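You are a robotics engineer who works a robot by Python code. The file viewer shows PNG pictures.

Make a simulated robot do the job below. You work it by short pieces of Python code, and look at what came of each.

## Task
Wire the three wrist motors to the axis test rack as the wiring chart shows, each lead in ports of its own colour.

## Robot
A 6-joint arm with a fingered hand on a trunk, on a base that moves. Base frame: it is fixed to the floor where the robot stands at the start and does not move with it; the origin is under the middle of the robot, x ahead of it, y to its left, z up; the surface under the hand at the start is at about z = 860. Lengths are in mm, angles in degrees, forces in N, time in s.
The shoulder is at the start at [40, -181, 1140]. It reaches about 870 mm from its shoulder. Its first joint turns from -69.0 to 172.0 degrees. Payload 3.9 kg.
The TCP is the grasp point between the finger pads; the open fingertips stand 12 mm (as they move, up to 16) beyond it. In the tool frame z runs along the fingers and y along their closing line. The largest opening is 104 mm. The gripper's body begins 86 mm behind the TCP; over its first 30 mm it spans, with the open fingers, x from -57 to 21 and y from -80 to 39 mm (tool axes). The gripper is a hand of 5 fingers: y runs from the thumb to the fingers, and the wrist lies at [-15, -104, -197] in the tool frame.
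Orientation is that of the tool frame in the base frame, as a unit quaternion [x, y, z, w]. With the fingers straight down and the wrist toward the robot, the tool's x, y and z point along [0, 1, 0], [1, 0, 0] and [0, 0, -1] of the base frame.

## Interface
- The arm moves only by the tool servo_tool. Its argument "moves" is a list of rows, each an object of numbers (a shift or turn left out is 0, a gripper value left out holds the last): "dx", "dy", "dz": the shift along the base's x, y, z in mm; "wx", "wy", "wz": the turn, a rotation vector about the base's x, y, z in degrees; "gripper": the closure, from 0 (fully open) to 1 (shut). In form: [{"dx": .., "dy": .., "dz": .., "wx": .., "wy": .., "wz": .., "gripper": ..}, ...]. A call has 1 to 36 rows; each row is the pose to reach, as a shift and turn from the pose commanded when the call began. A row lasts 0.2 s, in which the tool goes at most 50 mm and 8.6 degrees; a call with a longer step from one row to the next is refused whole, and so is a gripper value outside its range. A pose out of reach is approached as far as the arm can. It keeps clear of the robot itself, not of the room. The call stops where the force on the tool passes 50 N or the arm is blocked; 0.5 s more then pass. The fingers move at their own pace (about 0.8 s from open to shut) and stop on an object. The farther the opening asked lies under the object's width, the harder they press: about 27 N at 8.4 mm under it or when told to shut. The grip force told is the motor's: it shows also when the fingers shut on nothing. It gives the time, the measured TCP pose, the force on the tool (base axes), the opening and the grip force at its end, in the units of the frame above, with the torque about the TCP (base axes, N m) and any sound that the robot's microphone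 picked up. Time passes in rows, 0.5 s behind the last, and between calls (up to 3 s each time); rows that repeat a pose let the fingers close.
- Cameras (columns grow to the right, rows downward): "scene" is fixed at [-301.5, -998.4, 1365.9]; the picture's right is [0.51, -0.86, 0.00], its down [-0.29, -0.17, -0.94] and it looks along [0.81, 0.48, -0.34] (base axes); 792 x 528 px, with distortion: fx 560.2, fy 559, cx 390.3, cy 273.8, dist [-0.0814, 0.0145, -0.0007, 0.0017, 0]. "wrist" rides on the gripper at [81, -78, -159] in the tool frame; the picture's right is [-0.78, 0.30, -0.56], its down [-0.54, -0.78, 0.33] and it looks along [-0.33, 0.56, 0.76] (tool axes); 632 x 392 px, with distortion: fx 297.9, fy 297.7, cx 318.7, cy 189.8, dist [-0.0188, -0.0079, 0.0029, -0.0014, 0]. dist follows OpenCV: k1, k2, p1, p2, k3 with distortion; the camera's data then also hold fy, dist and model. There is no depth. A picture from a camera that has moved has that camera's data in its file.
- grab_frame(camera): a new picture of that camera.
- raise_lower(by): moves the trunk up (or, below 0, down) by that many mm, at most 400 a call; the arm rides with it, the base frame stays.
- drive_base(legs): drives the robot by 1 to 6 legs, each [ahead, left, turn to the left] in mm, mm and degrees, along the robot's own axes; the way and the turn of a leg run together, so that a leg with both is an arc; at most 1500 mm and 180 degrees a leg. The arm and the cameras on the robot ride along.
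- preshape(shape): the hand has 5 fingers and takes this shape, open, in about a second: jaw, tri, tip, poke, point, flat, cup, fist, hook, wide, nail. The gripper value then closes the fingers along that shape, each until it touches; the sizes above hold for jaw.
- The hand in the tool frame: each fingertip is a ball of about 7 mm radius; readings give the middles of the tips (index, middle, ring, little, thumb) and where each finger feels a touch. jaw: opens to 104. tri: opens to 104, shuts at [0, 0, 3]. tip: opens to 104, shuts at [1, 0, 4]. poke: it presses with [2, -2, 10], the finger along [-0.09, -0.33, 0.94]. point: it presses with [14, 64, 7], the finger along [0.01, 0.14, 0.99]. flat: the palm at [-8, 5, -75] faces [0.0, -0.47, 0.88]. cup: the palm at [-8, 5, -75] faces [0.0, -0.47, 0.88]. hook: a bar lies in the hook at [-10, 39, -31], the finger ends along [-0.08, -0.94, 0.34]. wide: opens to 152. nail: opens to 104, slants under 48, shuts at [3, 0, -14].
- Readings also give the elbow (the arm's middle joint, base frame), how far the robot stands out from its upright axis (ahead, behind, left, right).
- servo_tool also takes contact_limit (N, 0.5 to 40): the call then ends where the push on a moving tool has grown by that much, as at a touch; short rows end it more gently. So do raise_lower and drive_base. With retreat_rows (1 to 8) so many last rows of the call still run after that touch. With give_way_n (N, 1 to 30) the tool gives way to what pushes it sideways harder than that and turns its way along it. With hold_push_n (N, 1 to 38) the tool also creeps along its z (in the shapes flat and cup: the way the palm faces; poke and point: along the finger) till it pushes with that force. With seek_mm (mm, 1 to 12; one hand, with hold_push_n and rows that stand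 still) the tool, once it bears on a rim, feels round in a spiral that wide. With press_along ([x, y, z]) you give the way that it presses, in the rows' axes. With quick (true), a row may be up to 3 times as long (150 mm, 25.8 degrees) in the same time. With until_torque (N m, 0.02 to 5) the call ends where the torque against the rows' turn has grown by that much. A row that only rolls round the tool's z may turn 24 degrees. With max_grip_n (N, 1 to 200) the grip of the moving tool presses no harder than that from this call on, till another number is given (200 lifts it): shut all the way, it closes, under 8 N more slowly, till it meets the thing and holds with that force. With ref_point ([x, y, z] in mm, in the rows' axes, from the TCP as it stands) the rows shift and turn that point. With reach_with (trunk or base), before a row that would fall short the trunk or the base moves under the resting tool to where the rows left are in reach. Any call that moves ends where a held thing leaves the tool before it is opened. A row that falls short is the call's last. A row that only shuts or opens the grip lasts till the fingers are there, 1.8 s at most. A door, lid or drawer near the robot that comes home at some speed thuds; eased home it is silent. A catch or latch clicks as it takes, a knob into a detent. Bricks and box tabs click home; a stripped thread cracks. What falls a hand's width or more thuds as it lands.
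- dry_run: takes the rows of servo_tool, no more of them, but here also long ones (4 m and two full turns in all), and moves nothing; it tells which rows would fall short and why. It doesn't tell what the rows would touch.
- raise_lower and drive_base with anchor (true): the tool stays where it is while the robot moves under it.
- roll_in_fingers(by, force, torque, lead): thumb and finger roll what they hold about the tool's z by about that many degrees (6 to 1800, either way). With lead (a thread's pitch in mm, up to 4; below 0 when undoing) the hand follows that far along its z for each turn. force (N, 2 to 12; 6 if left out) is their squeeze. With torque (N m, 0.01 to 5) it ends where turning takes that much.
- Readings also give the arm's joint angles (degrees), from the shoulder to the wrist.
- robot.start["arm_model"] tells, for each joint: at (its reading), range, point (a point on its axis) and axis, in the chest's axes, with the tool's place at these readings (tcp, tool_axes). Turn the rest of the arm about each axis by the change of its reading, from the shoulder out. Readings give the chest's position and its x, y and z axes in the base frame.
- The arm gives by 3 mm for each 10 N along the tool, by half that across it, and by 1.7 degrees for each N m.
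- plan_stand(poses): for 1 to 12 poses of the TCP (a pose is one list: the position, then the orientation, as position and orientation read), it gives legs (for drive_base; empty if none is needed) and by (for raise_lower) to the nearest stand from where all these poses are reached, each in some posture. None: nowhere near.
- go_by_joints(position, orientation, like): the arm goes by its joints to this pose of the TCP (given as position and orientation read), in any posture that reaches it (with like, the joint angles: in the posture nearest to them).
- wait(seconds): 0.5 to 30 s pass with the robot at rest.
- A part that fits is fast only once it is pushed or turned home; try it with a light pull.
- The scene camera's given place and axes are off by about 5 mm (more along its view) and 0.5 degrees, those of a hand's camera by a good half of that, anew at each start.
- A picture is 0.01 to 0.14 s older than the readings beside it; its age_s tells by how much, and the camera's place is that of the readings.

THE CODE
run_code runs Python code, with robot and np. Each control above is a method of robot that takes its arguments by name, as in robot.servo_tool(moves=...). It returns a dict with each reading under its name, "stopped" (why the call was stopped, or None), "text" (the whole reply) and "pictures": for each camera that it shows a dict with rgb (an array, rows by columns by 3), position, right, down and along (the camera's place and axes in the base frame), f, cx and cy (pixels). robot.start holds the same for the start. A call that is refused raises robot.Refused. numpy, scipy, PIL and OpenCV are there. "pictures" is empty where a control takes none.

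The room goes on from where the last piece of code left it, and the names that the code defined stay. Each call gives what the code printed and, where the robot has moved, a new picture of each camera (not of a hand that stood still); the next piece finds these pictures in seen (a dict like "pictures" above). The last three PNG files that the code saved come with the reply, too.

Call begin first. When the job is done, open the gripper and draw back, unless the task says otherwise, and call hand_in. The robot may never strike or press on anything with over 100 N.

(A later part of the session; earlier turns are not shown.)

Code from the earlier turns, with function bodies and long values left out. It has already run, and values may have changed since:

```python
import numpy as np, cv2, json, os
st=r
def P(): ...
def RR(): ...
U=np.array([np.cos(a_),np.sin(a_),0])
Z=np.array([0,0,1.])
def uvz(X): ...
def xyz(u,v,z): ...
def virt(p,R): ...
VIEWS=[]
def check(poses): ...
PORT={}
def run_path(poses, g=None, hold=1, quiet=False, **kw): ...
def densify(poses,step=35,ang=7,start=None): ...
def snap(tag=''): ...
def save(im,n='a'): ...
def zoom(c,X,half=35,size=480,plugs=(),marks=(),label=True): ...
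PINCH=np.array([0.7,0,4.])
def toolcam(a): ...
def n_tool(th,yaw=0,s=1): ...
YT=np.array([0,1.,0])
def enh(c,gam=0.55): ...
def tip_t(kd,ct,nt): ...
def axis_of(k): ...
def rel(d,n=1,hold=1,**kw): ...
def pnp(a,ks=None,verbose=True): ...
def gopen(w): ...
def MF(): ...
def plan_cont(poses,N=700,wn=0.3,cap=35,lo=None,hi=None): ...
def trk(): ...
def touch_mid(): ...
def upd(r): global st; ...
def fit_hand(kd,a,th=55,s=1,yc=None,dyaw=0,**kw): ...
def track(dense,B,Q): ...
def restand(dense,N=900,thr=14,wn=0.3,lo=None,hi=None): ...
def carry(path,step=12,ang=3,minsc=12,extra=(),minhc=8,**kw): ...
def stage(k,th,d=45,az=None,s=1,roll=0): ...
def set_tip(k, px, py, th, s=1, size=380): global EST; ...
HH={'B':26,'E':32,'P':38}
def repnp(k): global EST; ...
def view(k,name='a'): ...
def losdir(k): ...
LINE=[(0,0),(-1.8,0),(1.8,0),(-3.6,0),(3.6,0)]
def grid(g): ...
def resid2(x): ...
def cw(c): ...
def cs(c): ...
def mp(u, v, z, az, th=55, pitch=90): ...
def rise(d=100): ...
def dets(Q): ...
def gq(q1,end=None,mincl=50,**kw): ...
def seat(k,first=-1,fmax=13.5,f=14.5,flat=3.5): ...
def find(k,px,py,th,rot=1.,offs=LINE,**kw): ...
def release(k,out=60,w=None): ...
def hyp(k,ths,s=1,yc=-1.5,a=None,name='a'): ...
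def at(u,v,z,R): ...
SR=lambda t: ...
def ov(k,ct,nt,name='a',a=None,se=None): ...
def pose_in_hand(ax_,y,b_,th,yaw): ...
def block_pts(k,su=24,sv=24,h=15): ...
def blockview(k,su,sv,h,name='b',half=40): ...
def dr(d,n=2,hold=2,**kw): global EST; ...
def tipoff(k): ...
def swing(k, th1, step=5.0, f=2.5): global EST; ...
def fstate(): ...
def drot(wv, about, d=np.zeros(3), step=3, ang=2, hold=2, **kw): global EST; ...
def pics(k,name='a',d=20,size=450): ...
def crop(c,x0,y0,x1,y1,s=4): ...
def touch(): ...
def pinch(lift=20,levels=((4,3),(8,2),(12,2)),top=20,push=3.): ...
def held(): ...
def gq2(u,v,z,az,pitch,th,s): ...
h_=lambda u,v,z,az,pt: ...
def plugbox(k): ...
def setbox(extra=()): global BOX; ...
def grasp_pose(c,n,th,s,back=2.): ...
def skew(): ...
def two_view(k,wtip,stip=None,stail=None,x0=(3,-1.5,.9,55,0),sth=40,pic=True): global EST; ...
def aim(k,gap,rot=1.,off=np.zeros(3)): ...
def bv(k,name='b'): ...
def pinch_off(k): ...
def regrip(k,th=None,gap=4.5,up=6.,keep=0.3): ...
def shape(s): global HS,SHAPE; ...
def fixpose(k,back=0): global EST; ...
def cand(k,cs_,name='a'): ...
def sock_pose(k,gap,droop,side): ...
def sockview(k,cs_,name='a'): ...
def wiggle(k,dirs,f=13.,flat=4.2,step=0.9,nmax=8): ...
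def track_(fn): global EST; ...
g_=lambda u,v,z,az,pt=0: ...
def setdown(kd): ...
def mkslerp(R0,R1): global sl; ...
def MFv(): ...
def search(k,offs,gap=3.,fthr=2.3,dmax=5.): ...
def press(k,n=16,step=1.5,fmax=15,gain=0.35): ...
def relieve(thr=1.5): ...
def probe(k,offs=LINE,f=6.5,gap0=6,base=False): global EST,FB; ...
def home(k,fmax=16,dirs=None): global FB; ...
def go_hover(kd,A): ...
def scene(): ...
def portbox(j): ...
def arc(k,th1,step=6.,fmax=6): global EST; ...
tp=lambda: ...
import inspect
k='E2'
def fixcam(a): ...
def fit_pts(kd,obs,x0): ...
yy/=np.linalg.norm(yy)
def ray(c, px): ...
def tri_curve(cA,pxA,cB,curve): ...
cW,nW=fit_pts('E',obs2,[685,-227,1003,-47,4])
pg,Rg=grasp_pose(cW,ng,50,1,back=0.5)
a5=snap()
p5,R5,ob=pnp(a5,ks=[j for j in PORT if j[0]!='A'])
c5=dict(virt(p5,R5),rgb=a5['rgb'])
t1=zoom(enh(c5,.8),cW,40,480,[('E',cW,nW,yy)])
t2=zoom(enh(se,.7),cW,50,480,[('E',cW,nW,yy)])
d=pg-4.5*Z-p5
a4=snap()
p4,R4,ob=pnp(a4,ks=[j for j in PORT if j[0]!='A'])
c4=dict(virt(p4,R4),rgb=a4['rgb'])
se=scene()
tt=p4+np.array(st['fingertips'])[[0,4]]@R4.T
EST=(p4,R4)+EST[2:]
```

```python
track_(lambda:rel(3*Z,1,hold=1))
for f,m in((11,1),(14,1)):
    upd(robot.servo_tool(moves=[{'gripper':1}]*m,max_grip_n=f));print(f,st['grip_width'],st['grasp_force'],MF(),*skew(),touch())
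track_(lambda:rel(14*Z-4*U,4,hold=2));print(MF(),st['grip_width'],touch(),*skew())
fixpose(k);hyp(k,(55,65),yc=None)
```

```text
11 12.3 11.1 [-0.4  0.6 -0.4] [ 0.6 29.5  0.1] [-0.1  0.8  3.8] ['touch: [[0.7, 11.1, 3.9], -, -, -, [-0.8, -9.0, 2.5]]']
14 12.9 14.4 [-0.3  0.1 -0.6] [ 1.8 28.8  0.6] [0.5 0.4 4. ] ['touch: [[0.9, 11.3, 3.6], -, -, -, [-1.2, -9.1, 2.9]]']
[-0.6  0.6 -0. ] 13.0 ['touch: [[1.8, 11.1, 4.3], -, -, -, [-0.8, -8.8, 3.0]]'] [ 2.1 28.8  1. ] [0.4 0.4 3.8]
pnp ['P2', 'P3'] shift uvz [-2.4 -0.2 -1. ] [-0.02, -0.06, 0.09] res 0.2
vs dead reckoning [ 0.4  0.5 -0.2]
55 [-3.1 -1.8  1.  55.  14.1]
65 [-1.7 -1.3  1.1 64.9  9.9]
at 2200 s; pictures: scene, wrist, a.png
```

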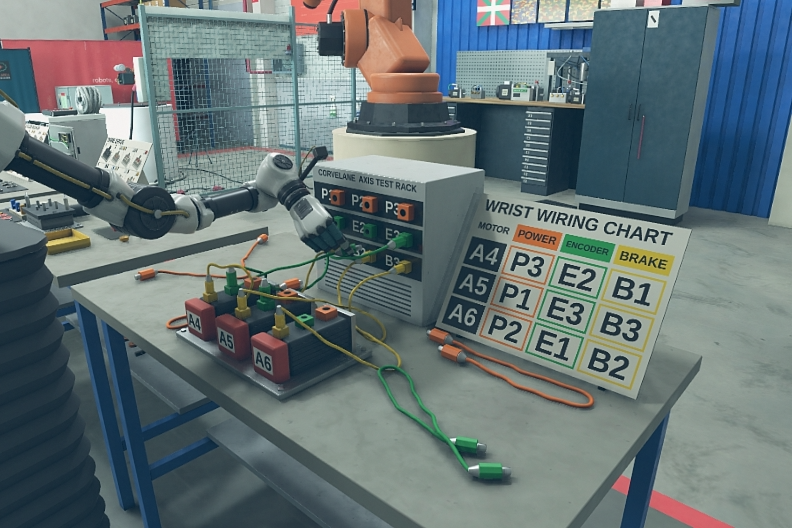

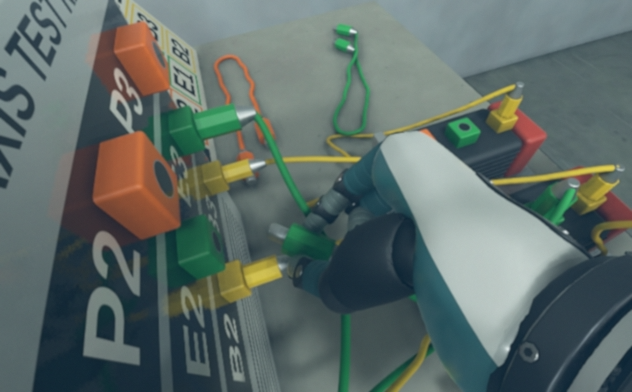

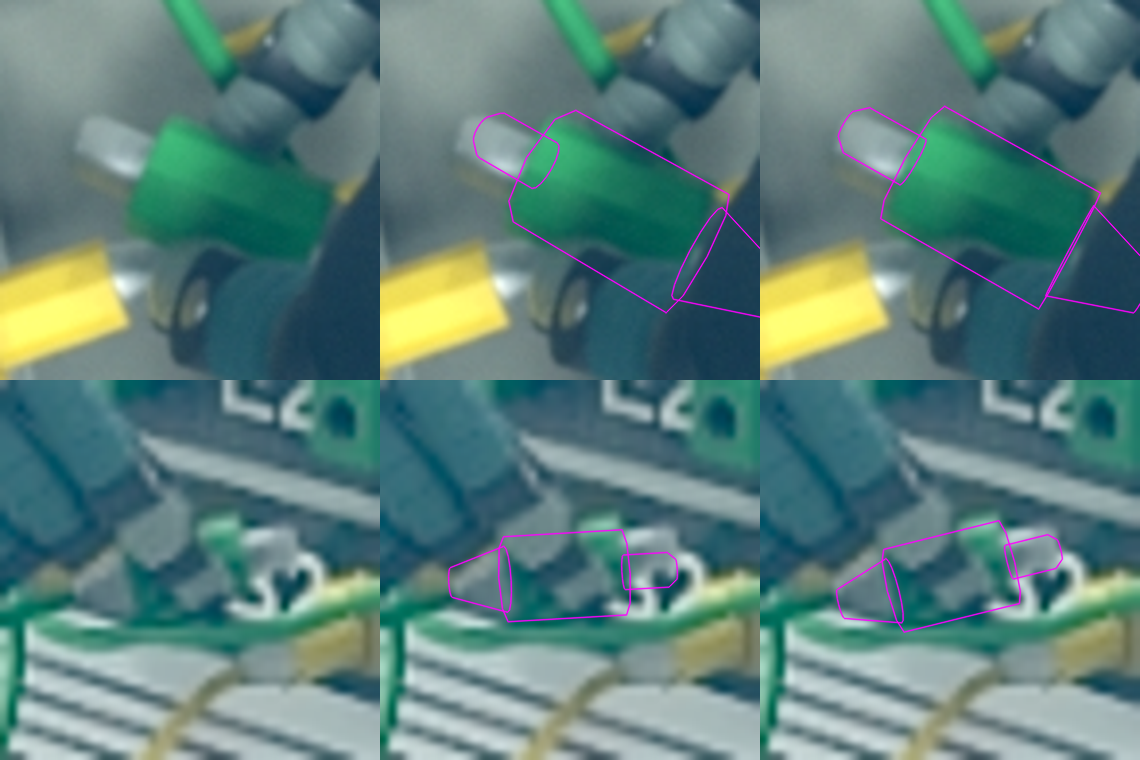

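```python
pe,Re=stage(k,60,8)
off=P()-EST[0]
path=[(P()+18*Z,RR()),(pe+off,Re)]
sc,hc=check(path+[stage(k,64,-15)])
if sc>14 and hc>5:
    run_path(densify(path,5,2.5),hold=2);print(touch())
    fixpose(k);hyp(k,(65,75,85),yc=None)
```

```text
path score 21.4 endq [ 46.2   8.7   0.   58.8 -32.6 -84.   99.9] hand clear [20.  4.]
p [626.9, -361.7, 1052.8] F [0.13, 0.59, -0.31] T [0.02, 0.0, 0.0] w 13.0 gf 13.9 q [39.1, 8.4, 0.0, 71.6, -32.8, -86.1, 100.0] 
   > touch: [[0.7, 10.9, 3.4], -, -, -, [-0.2, -8.5, 2.6]]
['touch: [[0.7, 10.9, 3.4], -, -, -, [-0.2, -8.5, 2.6]]']
pnp ['P2', 'P3'] shift uvz [-1.5 -0.5 -0.4] [0.04, -0.05, -0.0] res 0.1
vs dead reckoning [ 7.1 -6.  33. ]
65 [-2.5 -2.3  1.  65.1  9.4]
75 [-1.6 -2.2  1.  74.8  6.9]
85 [-3.1 -1.9  1.  85.   3.3]
at 2205 s; pictures: scene, wrist, a.png
```

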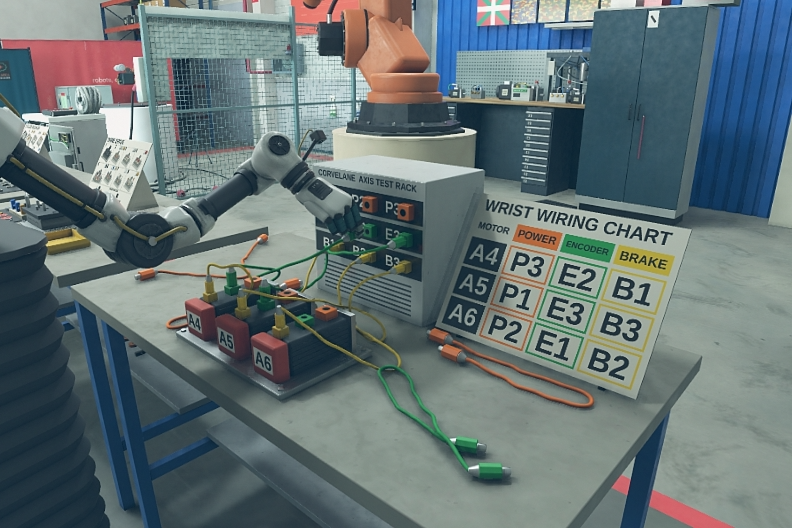

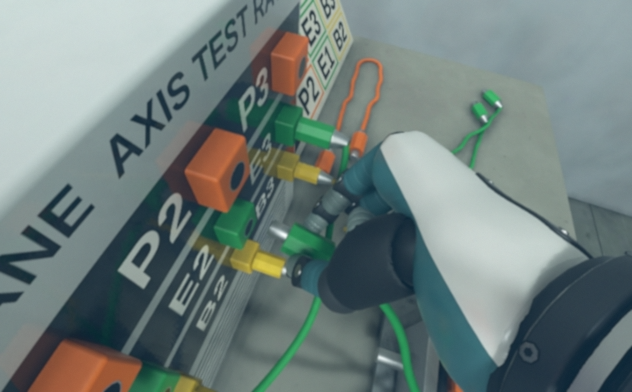

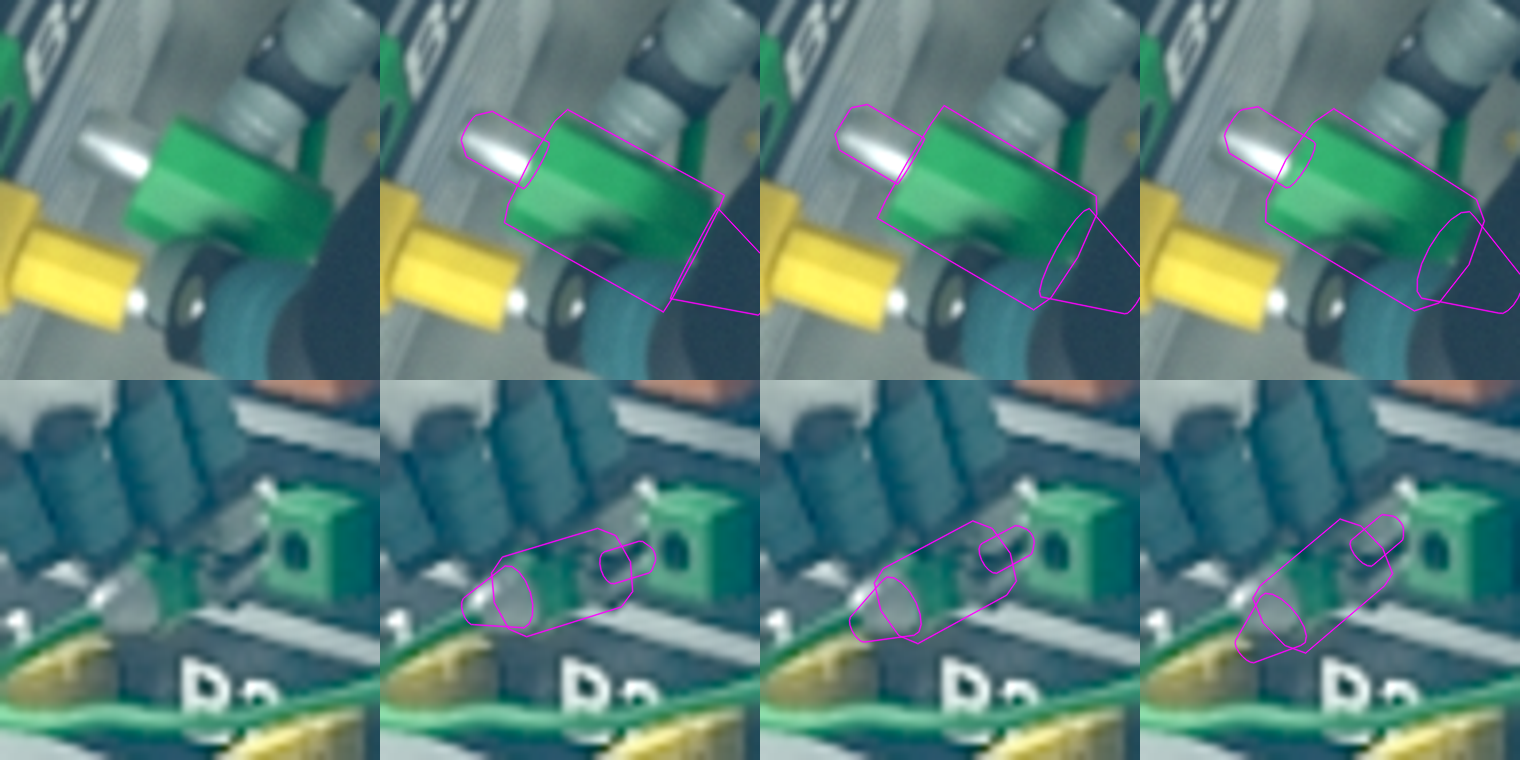

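```python
two_view(k,(86,134),None,(92,230),x0=(-2,-.5,1,65,7),sth=6)
aim(k,6);fixpose(k);print(uvz(tipoff(k)));bv(k)
```

```text
fit [-2.6 -0.5  1.  64.7  7.   0.  -0. ] res [-0.  -0.  -0.1  0.  -0.2  0.   0.  -0.  -0.   0.  -0. ]
aim rot [0.  4.7 7. ] shift [ 8.5  3.3 -2.4]
pnp ['P2', 'P3'] shift uvz [-1.7 -0.2 -1. ] [0.09, -0.05, -0.01] res 0.2
vs dead reckoning [0.2 0.  0.4]
[-5.9  0.2  0.3]
at 2212 s; pictures: scene, wrist, a.png, b.png
```

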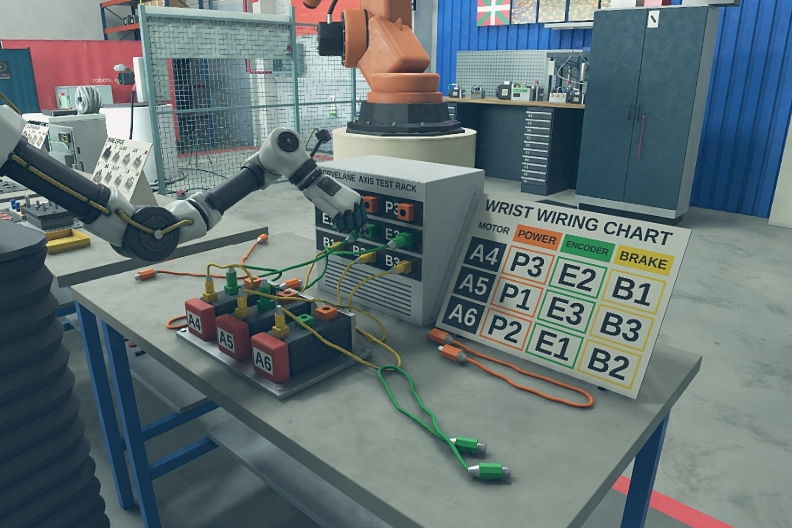

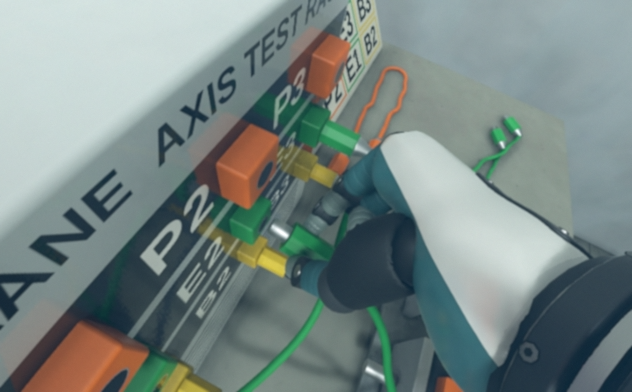

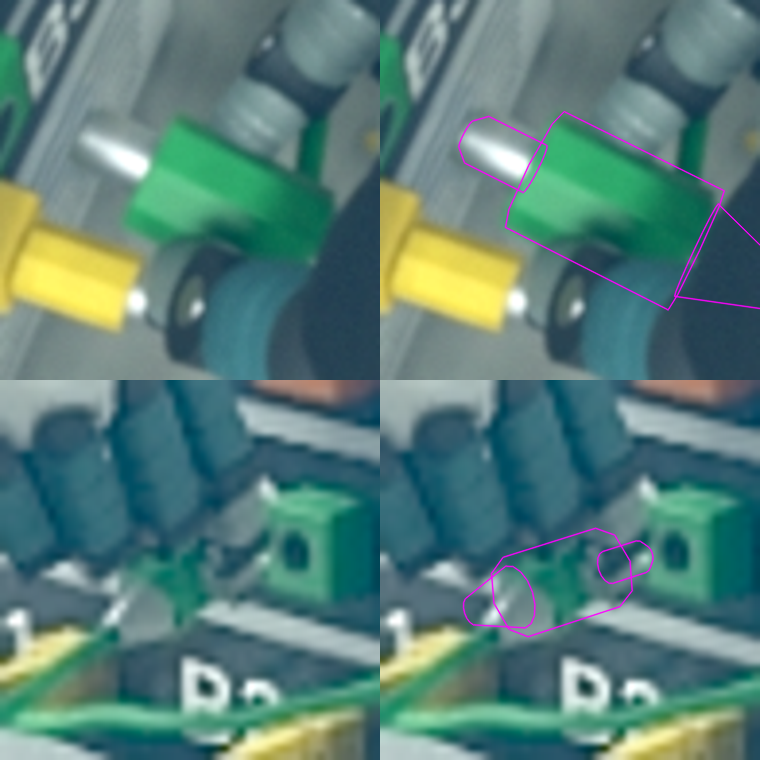

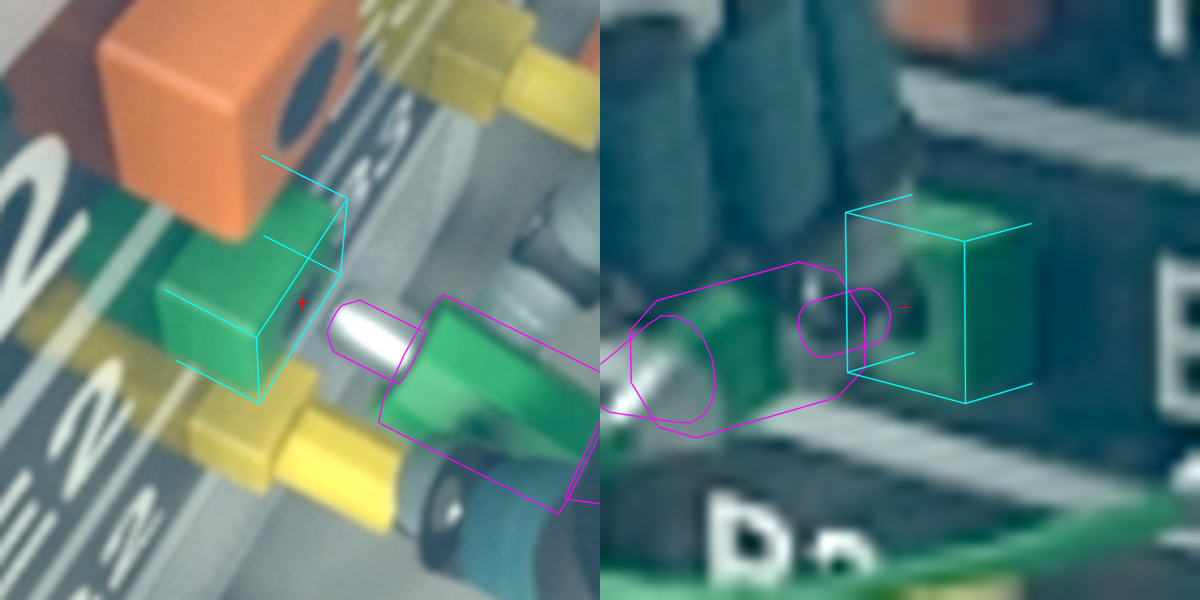

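```python
cand(k,[(-2.6,-.5,1,72,5),(-2.6,-.5,1,80,4),(-2.6,-.5,1,88,3)]);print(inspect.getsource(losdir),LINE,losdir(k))
```

```text
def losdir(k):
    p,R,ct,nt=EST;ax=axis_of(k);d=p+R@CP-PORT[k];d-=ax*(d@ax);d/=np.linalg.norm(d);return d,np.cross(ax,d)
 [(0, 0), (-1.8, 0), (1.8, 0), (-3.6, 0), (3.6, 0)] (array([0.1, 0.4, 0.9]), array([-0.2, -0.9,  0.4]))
at 2216 s; pictures: a.png
```

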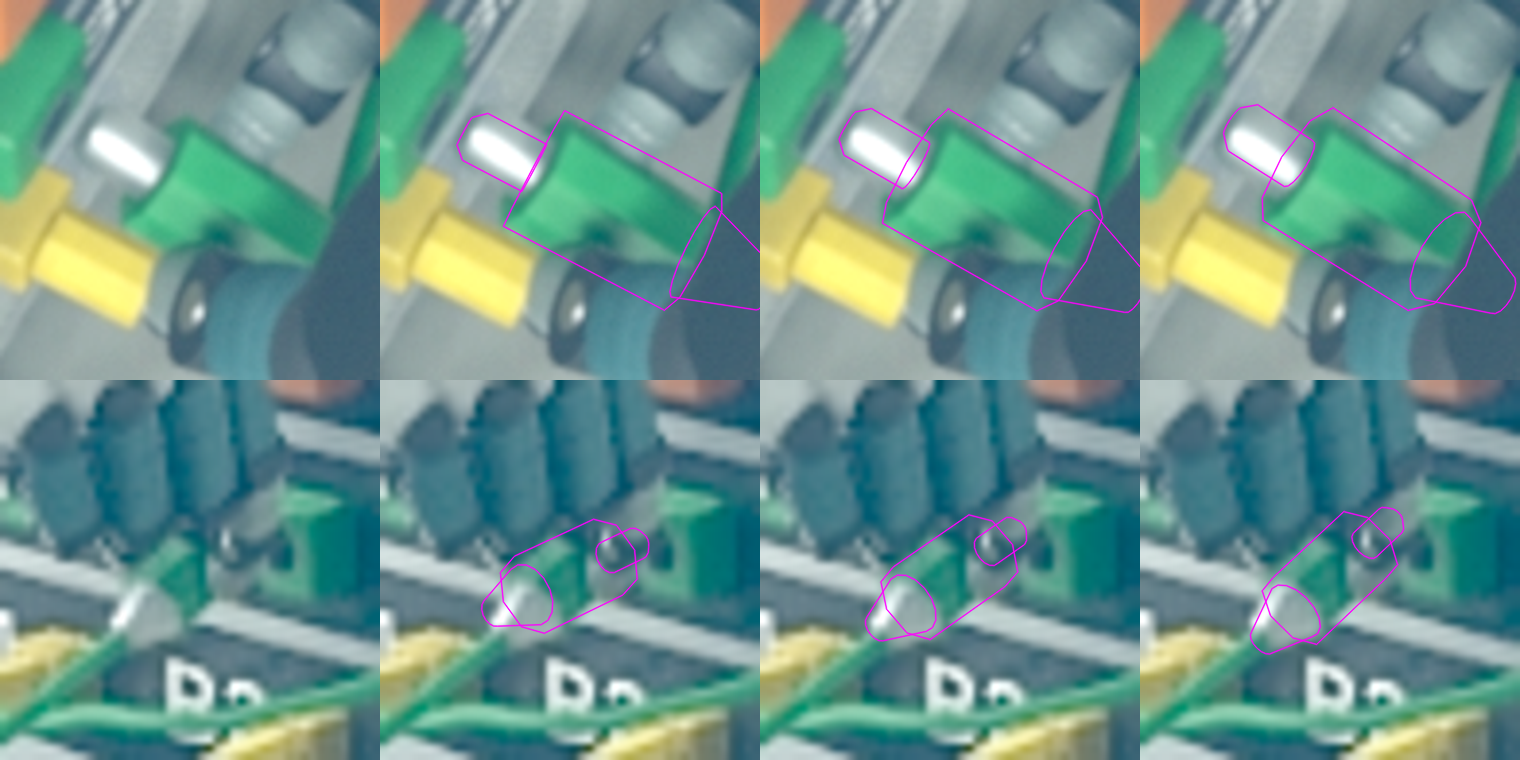

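```python
two_view(k,(90,134),None,(118,258),x0=(-2.6,-.5,1,85,3),sth=6,pic=False)
aim(k,4,rot=0);fixpose(k);print(uvz(tipoff(k)));ov(k,*EST[2:]);bv(k)
```

```text
fit [-3.6 -0.7  1.1 83.1  1.1 -0.   0. ] res [ 0.  -0.1  0.1 -0.1 -0.4 -0.3  0.1 -0.3 -0.3 -0.1  0. ]
aim rot [0. 0. 0.] shift [ 3.9 -3.1 -8.1]
pnp ['P2', 'P3'] shift uvz [-1.2 -0.3 -0.5] [0.07, -0.06, 0.02] res 0.2
vs dead reckoning [ 0.2 -0.8 -0.4]
[-3.8 -0.8 -0.3]
at 2222 s; pictures: scene, wrist, a.png, b.png
```

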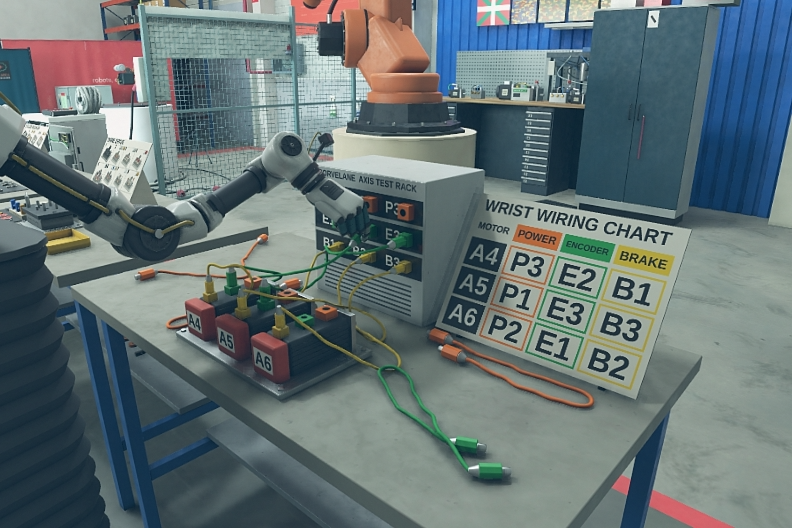

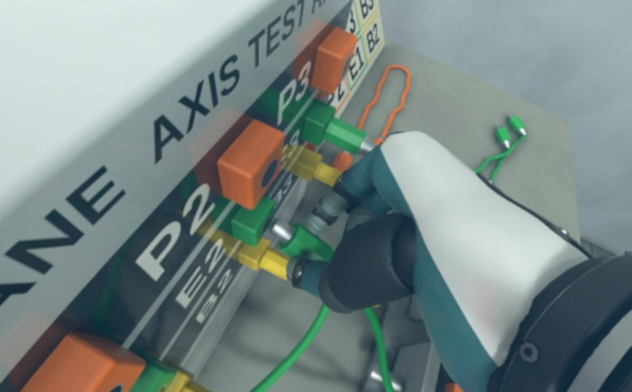

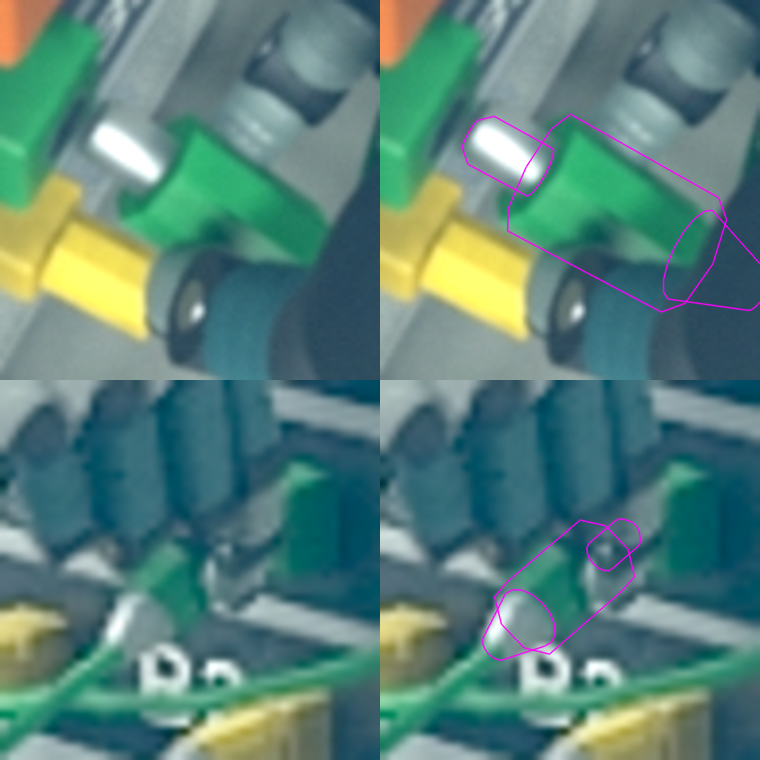

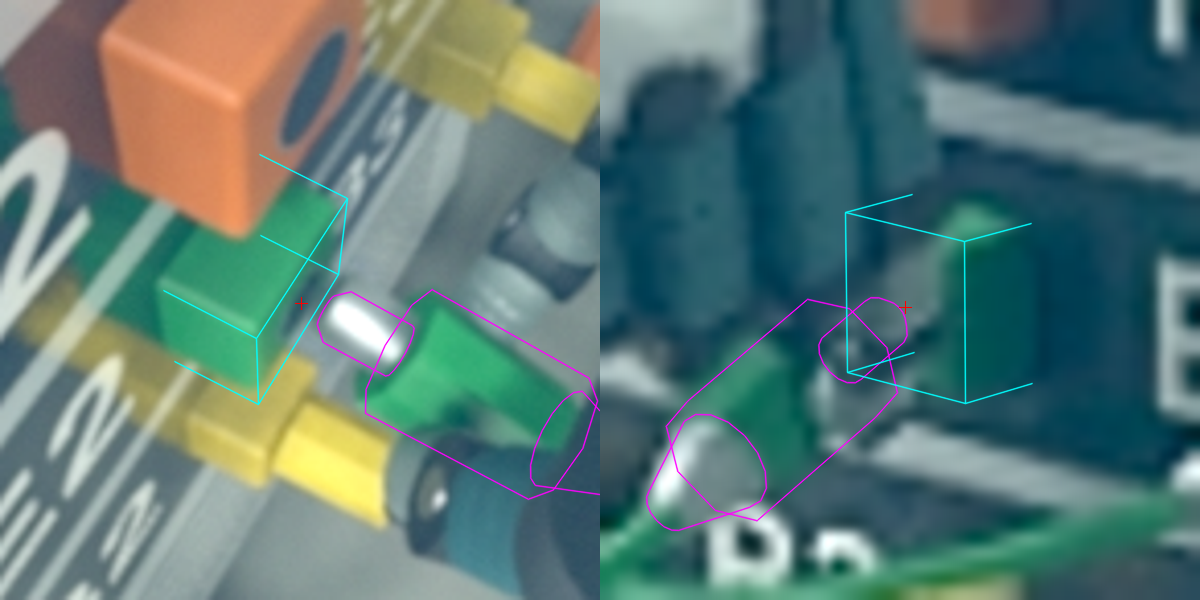

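```python
FB=np.zeros(3)
def feel(k,n=9,step=1.1,fthr=3.,mix=.5):
    log=[]
    for i in range(n):
        p,R,ct,nt=EST;d=(1-mix)*axis_of(k)+mix*(R@nt);d/=d@axis_of(k);F=dr(d*step,2,hold=2);log.append('%.1f%s'%(tipoff(k)@axis_of(k),uvz(F)))
        if -F@axis_of(k)>fthr:break
    print(' '.join(log))
dr(xyz(0,.5,-2.2),1,hold=1);feel(k);print(touch());bv(k)
```

```text
-2.7[ 0.2  0.2 -0.2] -1.6[-0.1  0.5 -0.1] -0.5[-0.1  0.  -0.6] 0.6[-0.9  0.3 -0.7] 1.7[-3.   0.5 -1.9] 2.8[-4.4  0.6 -2.1]
['touch: [[2.1, 9.4, 4.5], -, -, -, [0.8, -9.3, 4.4]]']
at 2230 s; pictures: scene, wrist, b.png
```

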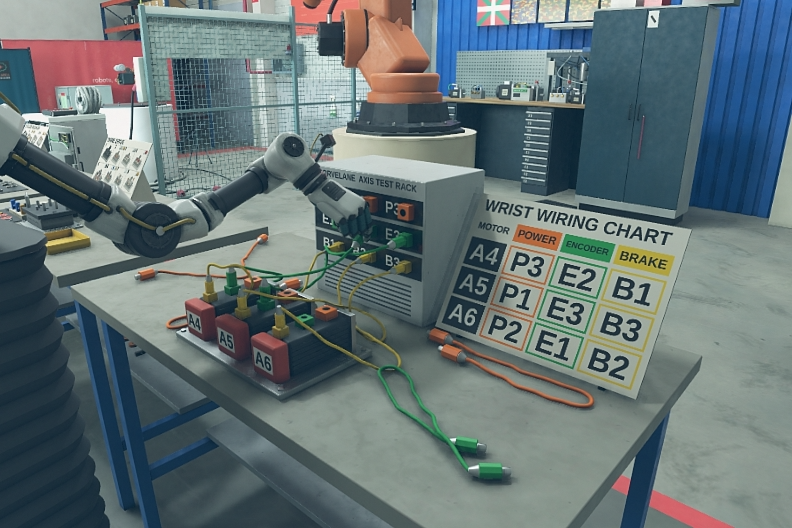

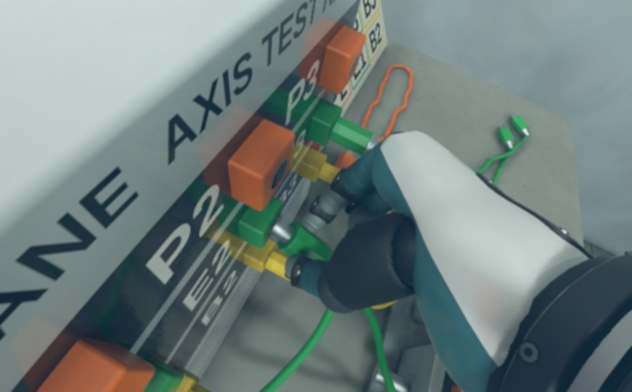

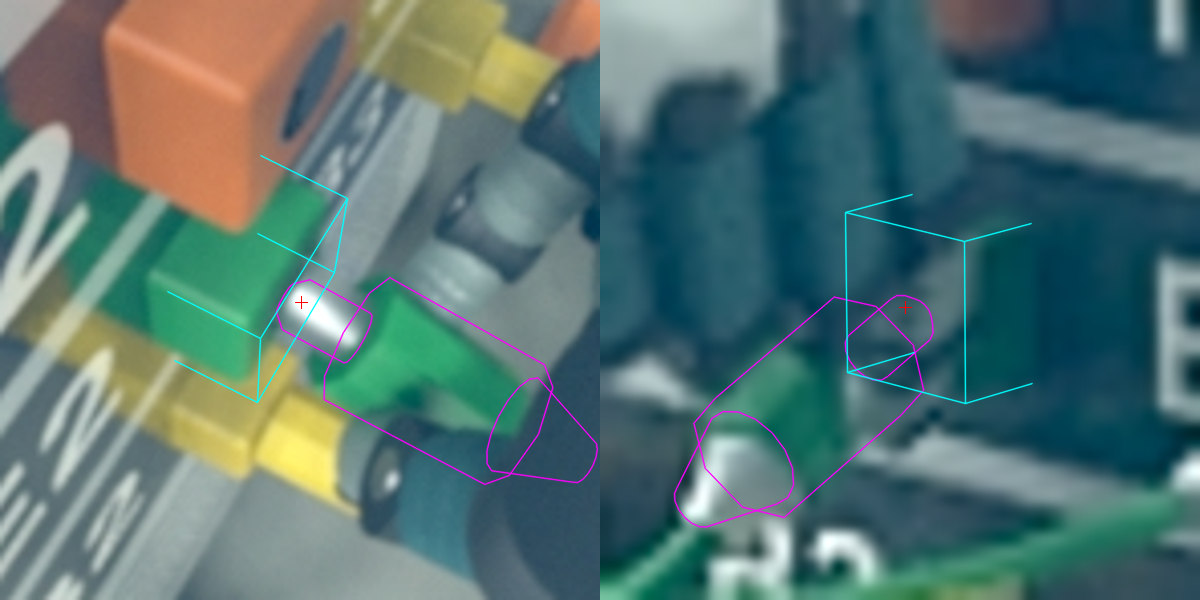

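```python
def depthscan(k,offs,start=-1.5,dmax=5,step=1.,fthr=1.6):
    ax=axis_of(k);t0=tipoff(k);t0=t0-ax*(t0@ax);out=[]
    for o in offs:
        t=tipoff(k);dr(ax*(start-t@ax),1,hold=0);dr(t0+o+ax*start-tipoff(k),1,hold=1);log=[]
        while tipoff(k)@ax<dmax:
            F=dr(ax*step,1,hold=2);log.append('%.1f%s'%(tipoff(k)@ax,uvz(F)))
            if -F@ax>fthr:break
        print(uvz(o),' '.join(log));out.append(tipoff(k)@ax)
    return out
depthscan(k,[xyz(0,0,z) for z in(2.5,-2.5,-5)]);dr(-4*U,1,hold=1);fixpose(k);ov(k,*EST[2:]);print(uvz(tipoff(k)))
```

```text
[0.  0.  2.5] -0.5[-1.3  0.3 -0.3] 0.5[-4.1  0.5 -1.6]
[ 0.   0.  -2.5] -0.5[-0.2  0.3 -0.1] 0.5[-0.1  0.  -0.5] 1.5[-0.9  0.6 -0.6] 2.5[-1.6 -0.2 -0.7] 3.5[-2.7 -0.6 -1.9]
[ 0.  0. -5.] -0.5[-0.2  0.3 -0.4] 0.5[-0.6  0.   0.1] 1.5[-0.9  0.2  0. ] 2.5[-0.7  0.6 -0.2] 3.5[-1.2  0.5 -0.3] 4.5[-2.6  0.4 -0.2]
pnp ['P2'] shift uvz [-0.8  0.3 -0.5] [-0.03, -0.04, 0.01] res 0.1
no fix
[ 0.5 -0.  -6.4]
at 2246 s; pictures: scene, wrist, a.png
```

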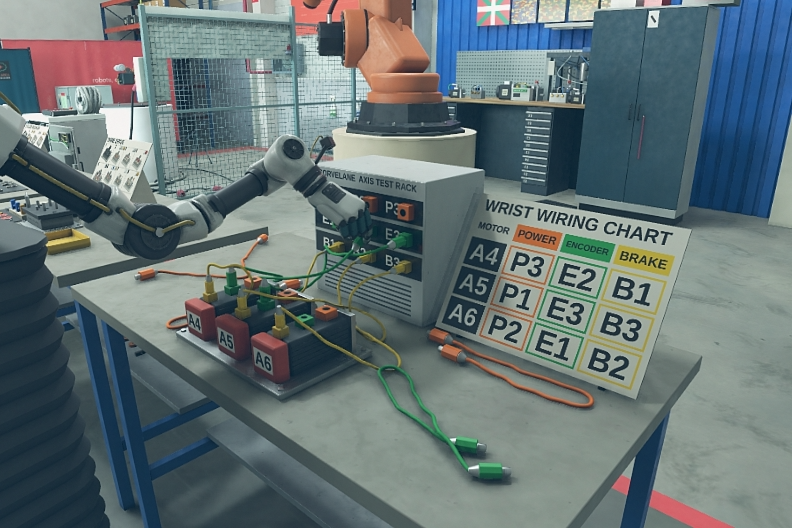

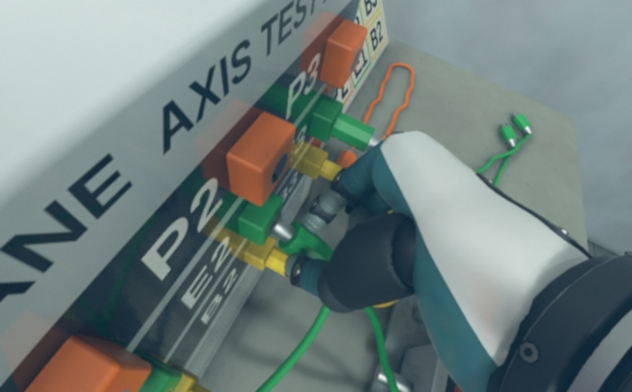

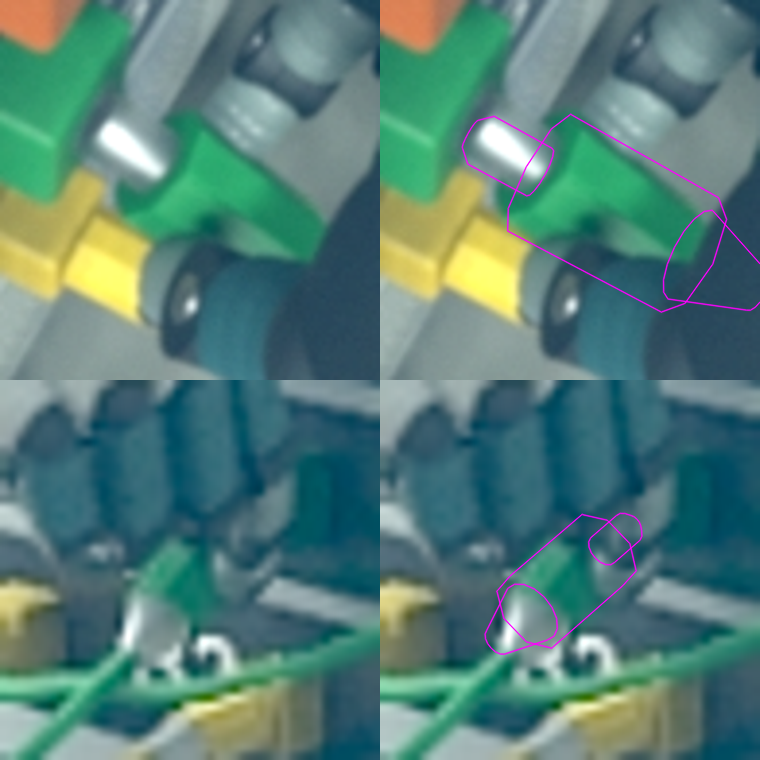

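```python
fixpose(k,5)
two_view(k,(96,131),None,(130,274),x0=(-3,-.5,1,96,1),sth=6)
print(uvz(tipoff(k)),touch(),st['grip_width'])
```

```text
pnp ['P2', 'P3'] shift uvz [-0.8 -0.2 -0.9] [0.14, -0.05, -0.01] res 0.2
vs dead reckoning [ 0.2 -0.3 -1.1]
fit [-2.7 -0.5  1.  95.7 -2.8  0.  -0.1] res [-0.  -0.  -0.1  0.4  0.1  0.  -0.  -0.1 -0.6  0.1 -0.1]
[-5.9  1.1 -1.9] ['touch: [[3.2, 9.5, 4.0], -, -, -, [1.6, -9.4, 4.3]]'] 12.3
at 2248 s; pictures: scene, wrist, a.png
```

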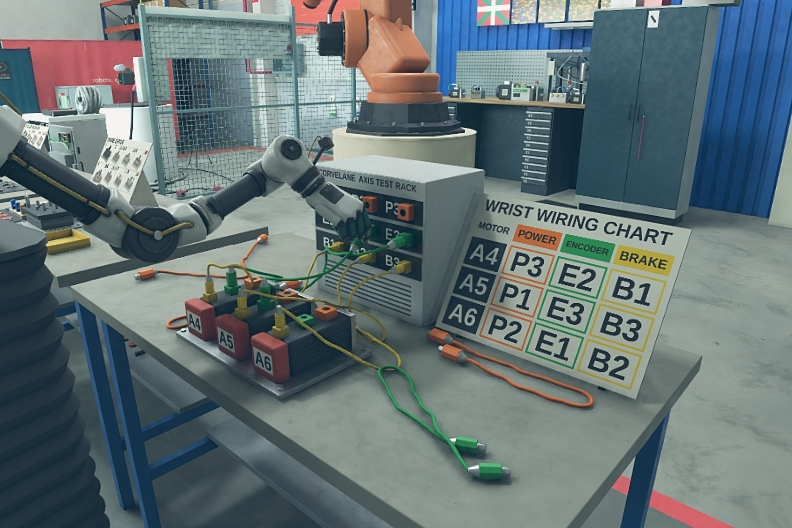

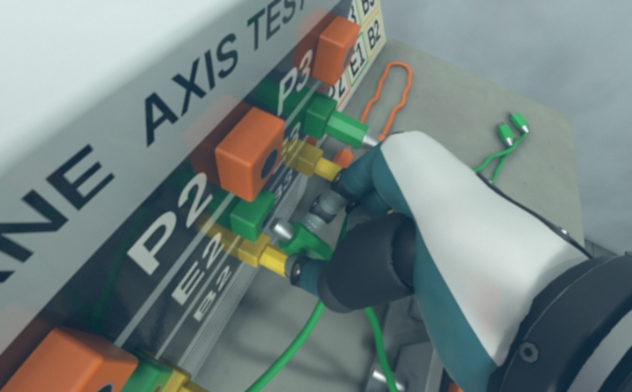

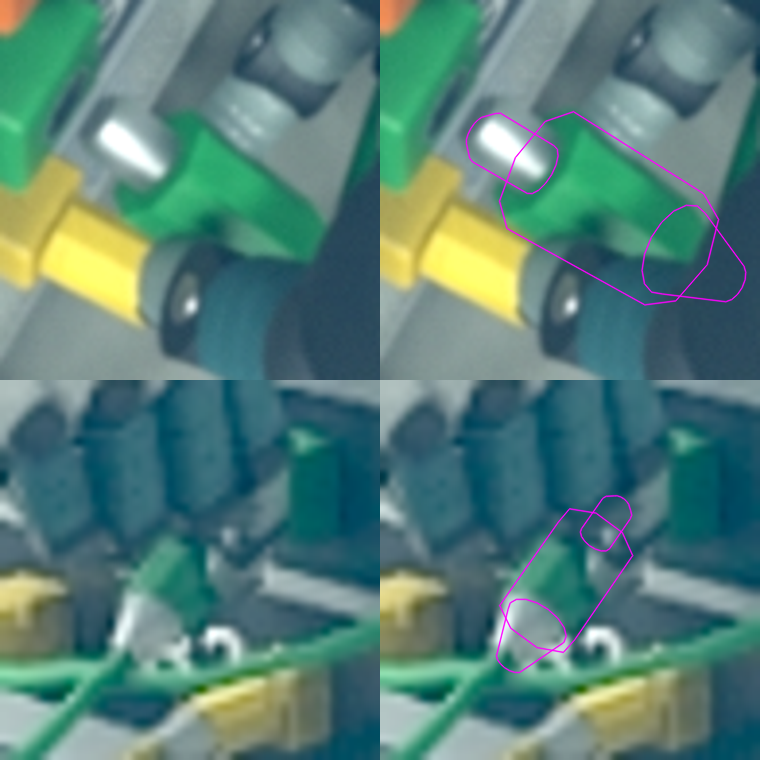

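```python
dr(xyz(4,-.8,-0.3),2,hold=1);feel(k,n=8,step=1.1,fthr=3.2,mix=.4)
print(uvz(tipoff(k)));bv(k,'a')
if tipoff(k)@U>2.5:
    swing(k,80,step=4,f=4.5);print(touch(),st['grip_width']);bv(k)
```

```text
-0.8[-0.4  0.5 -0.1] 0.3[-0.1  0.2 -0.5] 1.4[-0.4  1.  -0. ] 2.5[-0.9  1.6 -0.1] 3.6[-1.7  0.7 -0.4] 4.7[-1.1  1.  -0.2] 5.8[-0.9  1.  -0.1] 6.9[-3.   1.9 -1.3]
[ 6.9  0.8 -0.3]
92 ax 2.7 b 0.3 y -0.7 [ 7.4  1.4 -0. ] []
88 ax 3.5 b 2.0 y -0.9 [8.1 1.6 0.3] []
84 ax 4.2 b 2.9 y -0.8 [8.5 1.8 0.4] []
80 ax 3.9 b 3.4 y -0.9 [8.7 1.9 0.5] []
['touch: [[1.3, 10.2, 3.2], -, -, -, [1.5, -9.2, 3.3]]'] 10.3
at 2261 s; pictures: scene, wrist, a.png, b.png
```

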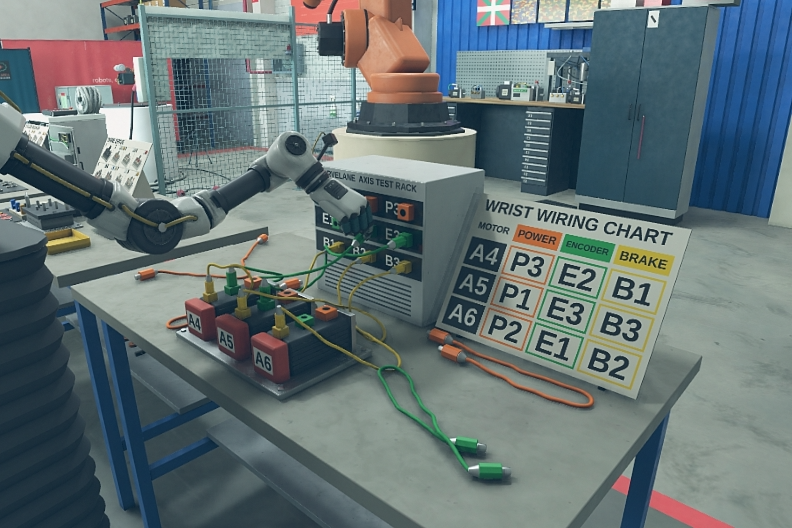

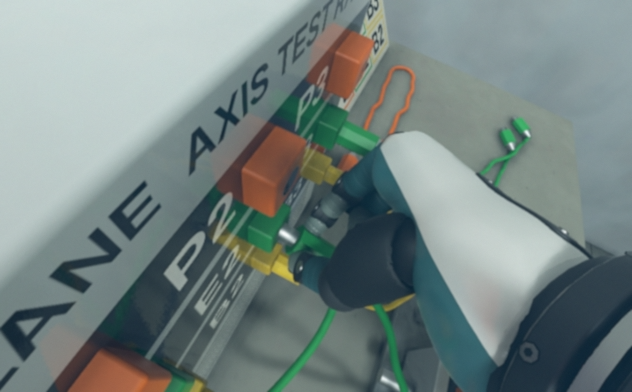

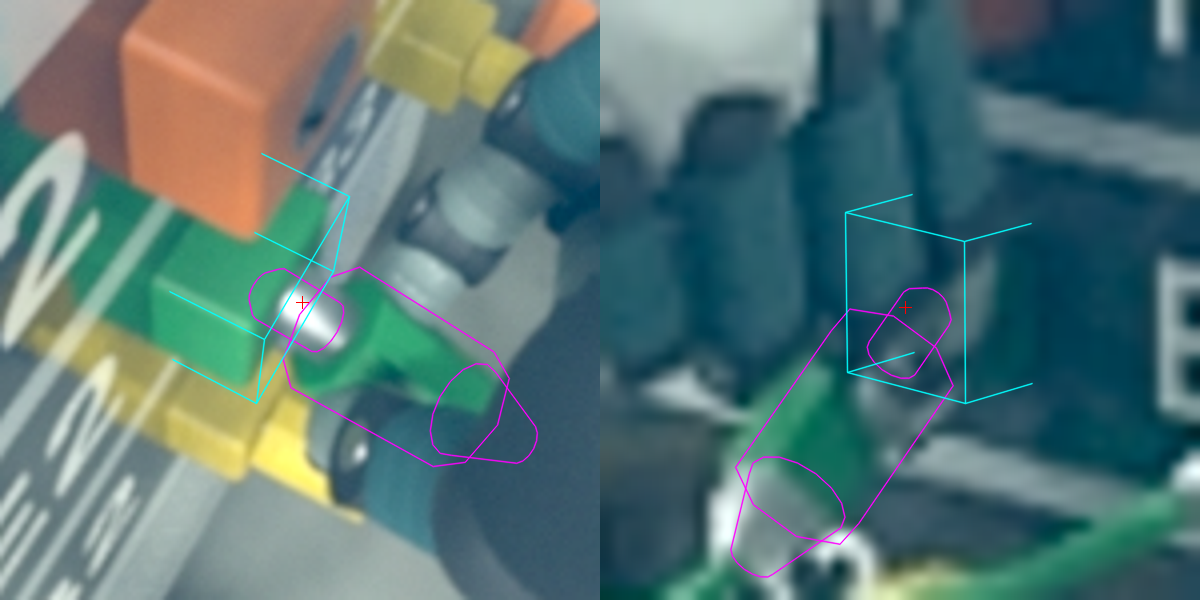

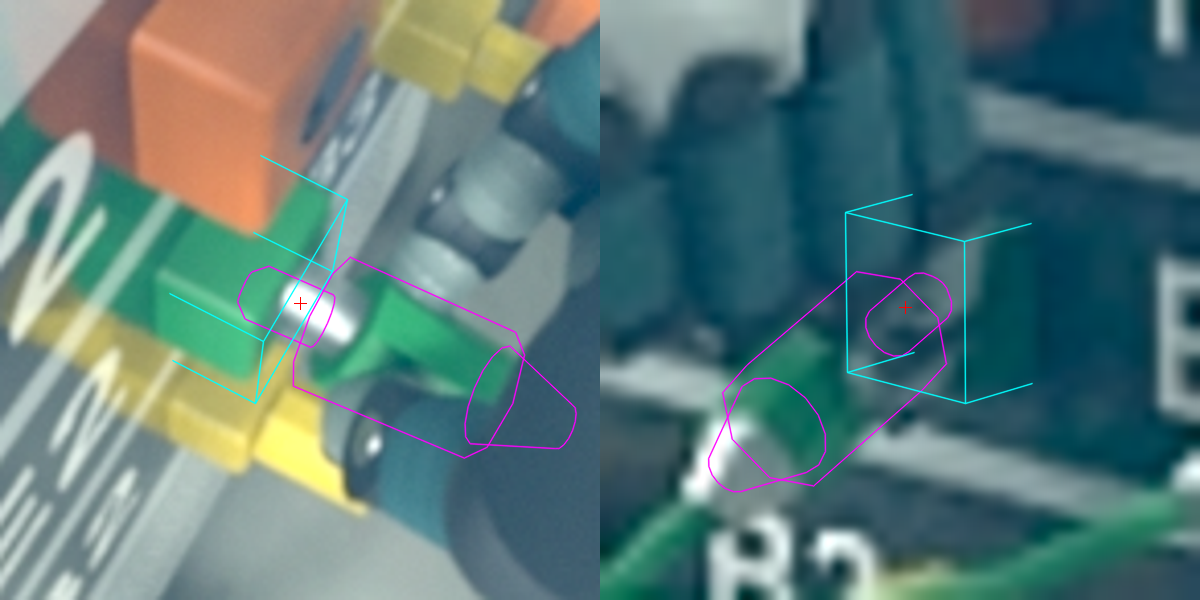

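```python
a=VIEWS[-1];p,R,ob=pnp(a,ks=['P2','P3']);print(uvz(p-EST[0]))
EST=(EST[0]+xyz(-2.3,0,-1.5),)+EST[1:]
se=enh(scene(),.5);c=enh(toolcam(a),.6);h=HH['E'];ctr=PINCH+n_tool(55,0,1)*5;p,R=EST[:2]
tl=[np.vstack([zoom(c,ctr,h,380),zoom(se,p+R@PINCH,h+16,380)])]
for x in[(-6,-.5,1,88,0),(-8,-.5,1,92,0),(-8,-.5,1,98,-3)]:
    ct,nt=pose_in_hand(*x);tl.append(np.vstack([zoom(c,ctr,h,380,[('E',ct,nt,YT)]),zoom(se,p+R@PINCH,h+16,380,[('E',p+R@ct,R@nt,R[:,1])])]));print(uvz(p+R@tip_t('E',ct,nt)-PORT[k]))
save(np.hstack(tl),'a');print(np.array(st['fingertips'])[[0,4]])
```

```text
pnp ['P2'] shift uvz [-1.6 -0.6  0.1] [0.02, -0.07, -0.01] res 0.1
[-1.3  0.4 -2.2]
[2.5 0.1 1.1]
[ 0.2 -0.2  1.6]
[-1.   1.1  3.5]
[[  0.4  10.5   2.5]
 [  1.7 -11.3   2.8]]
at 2261 s; pictures: a.png
```

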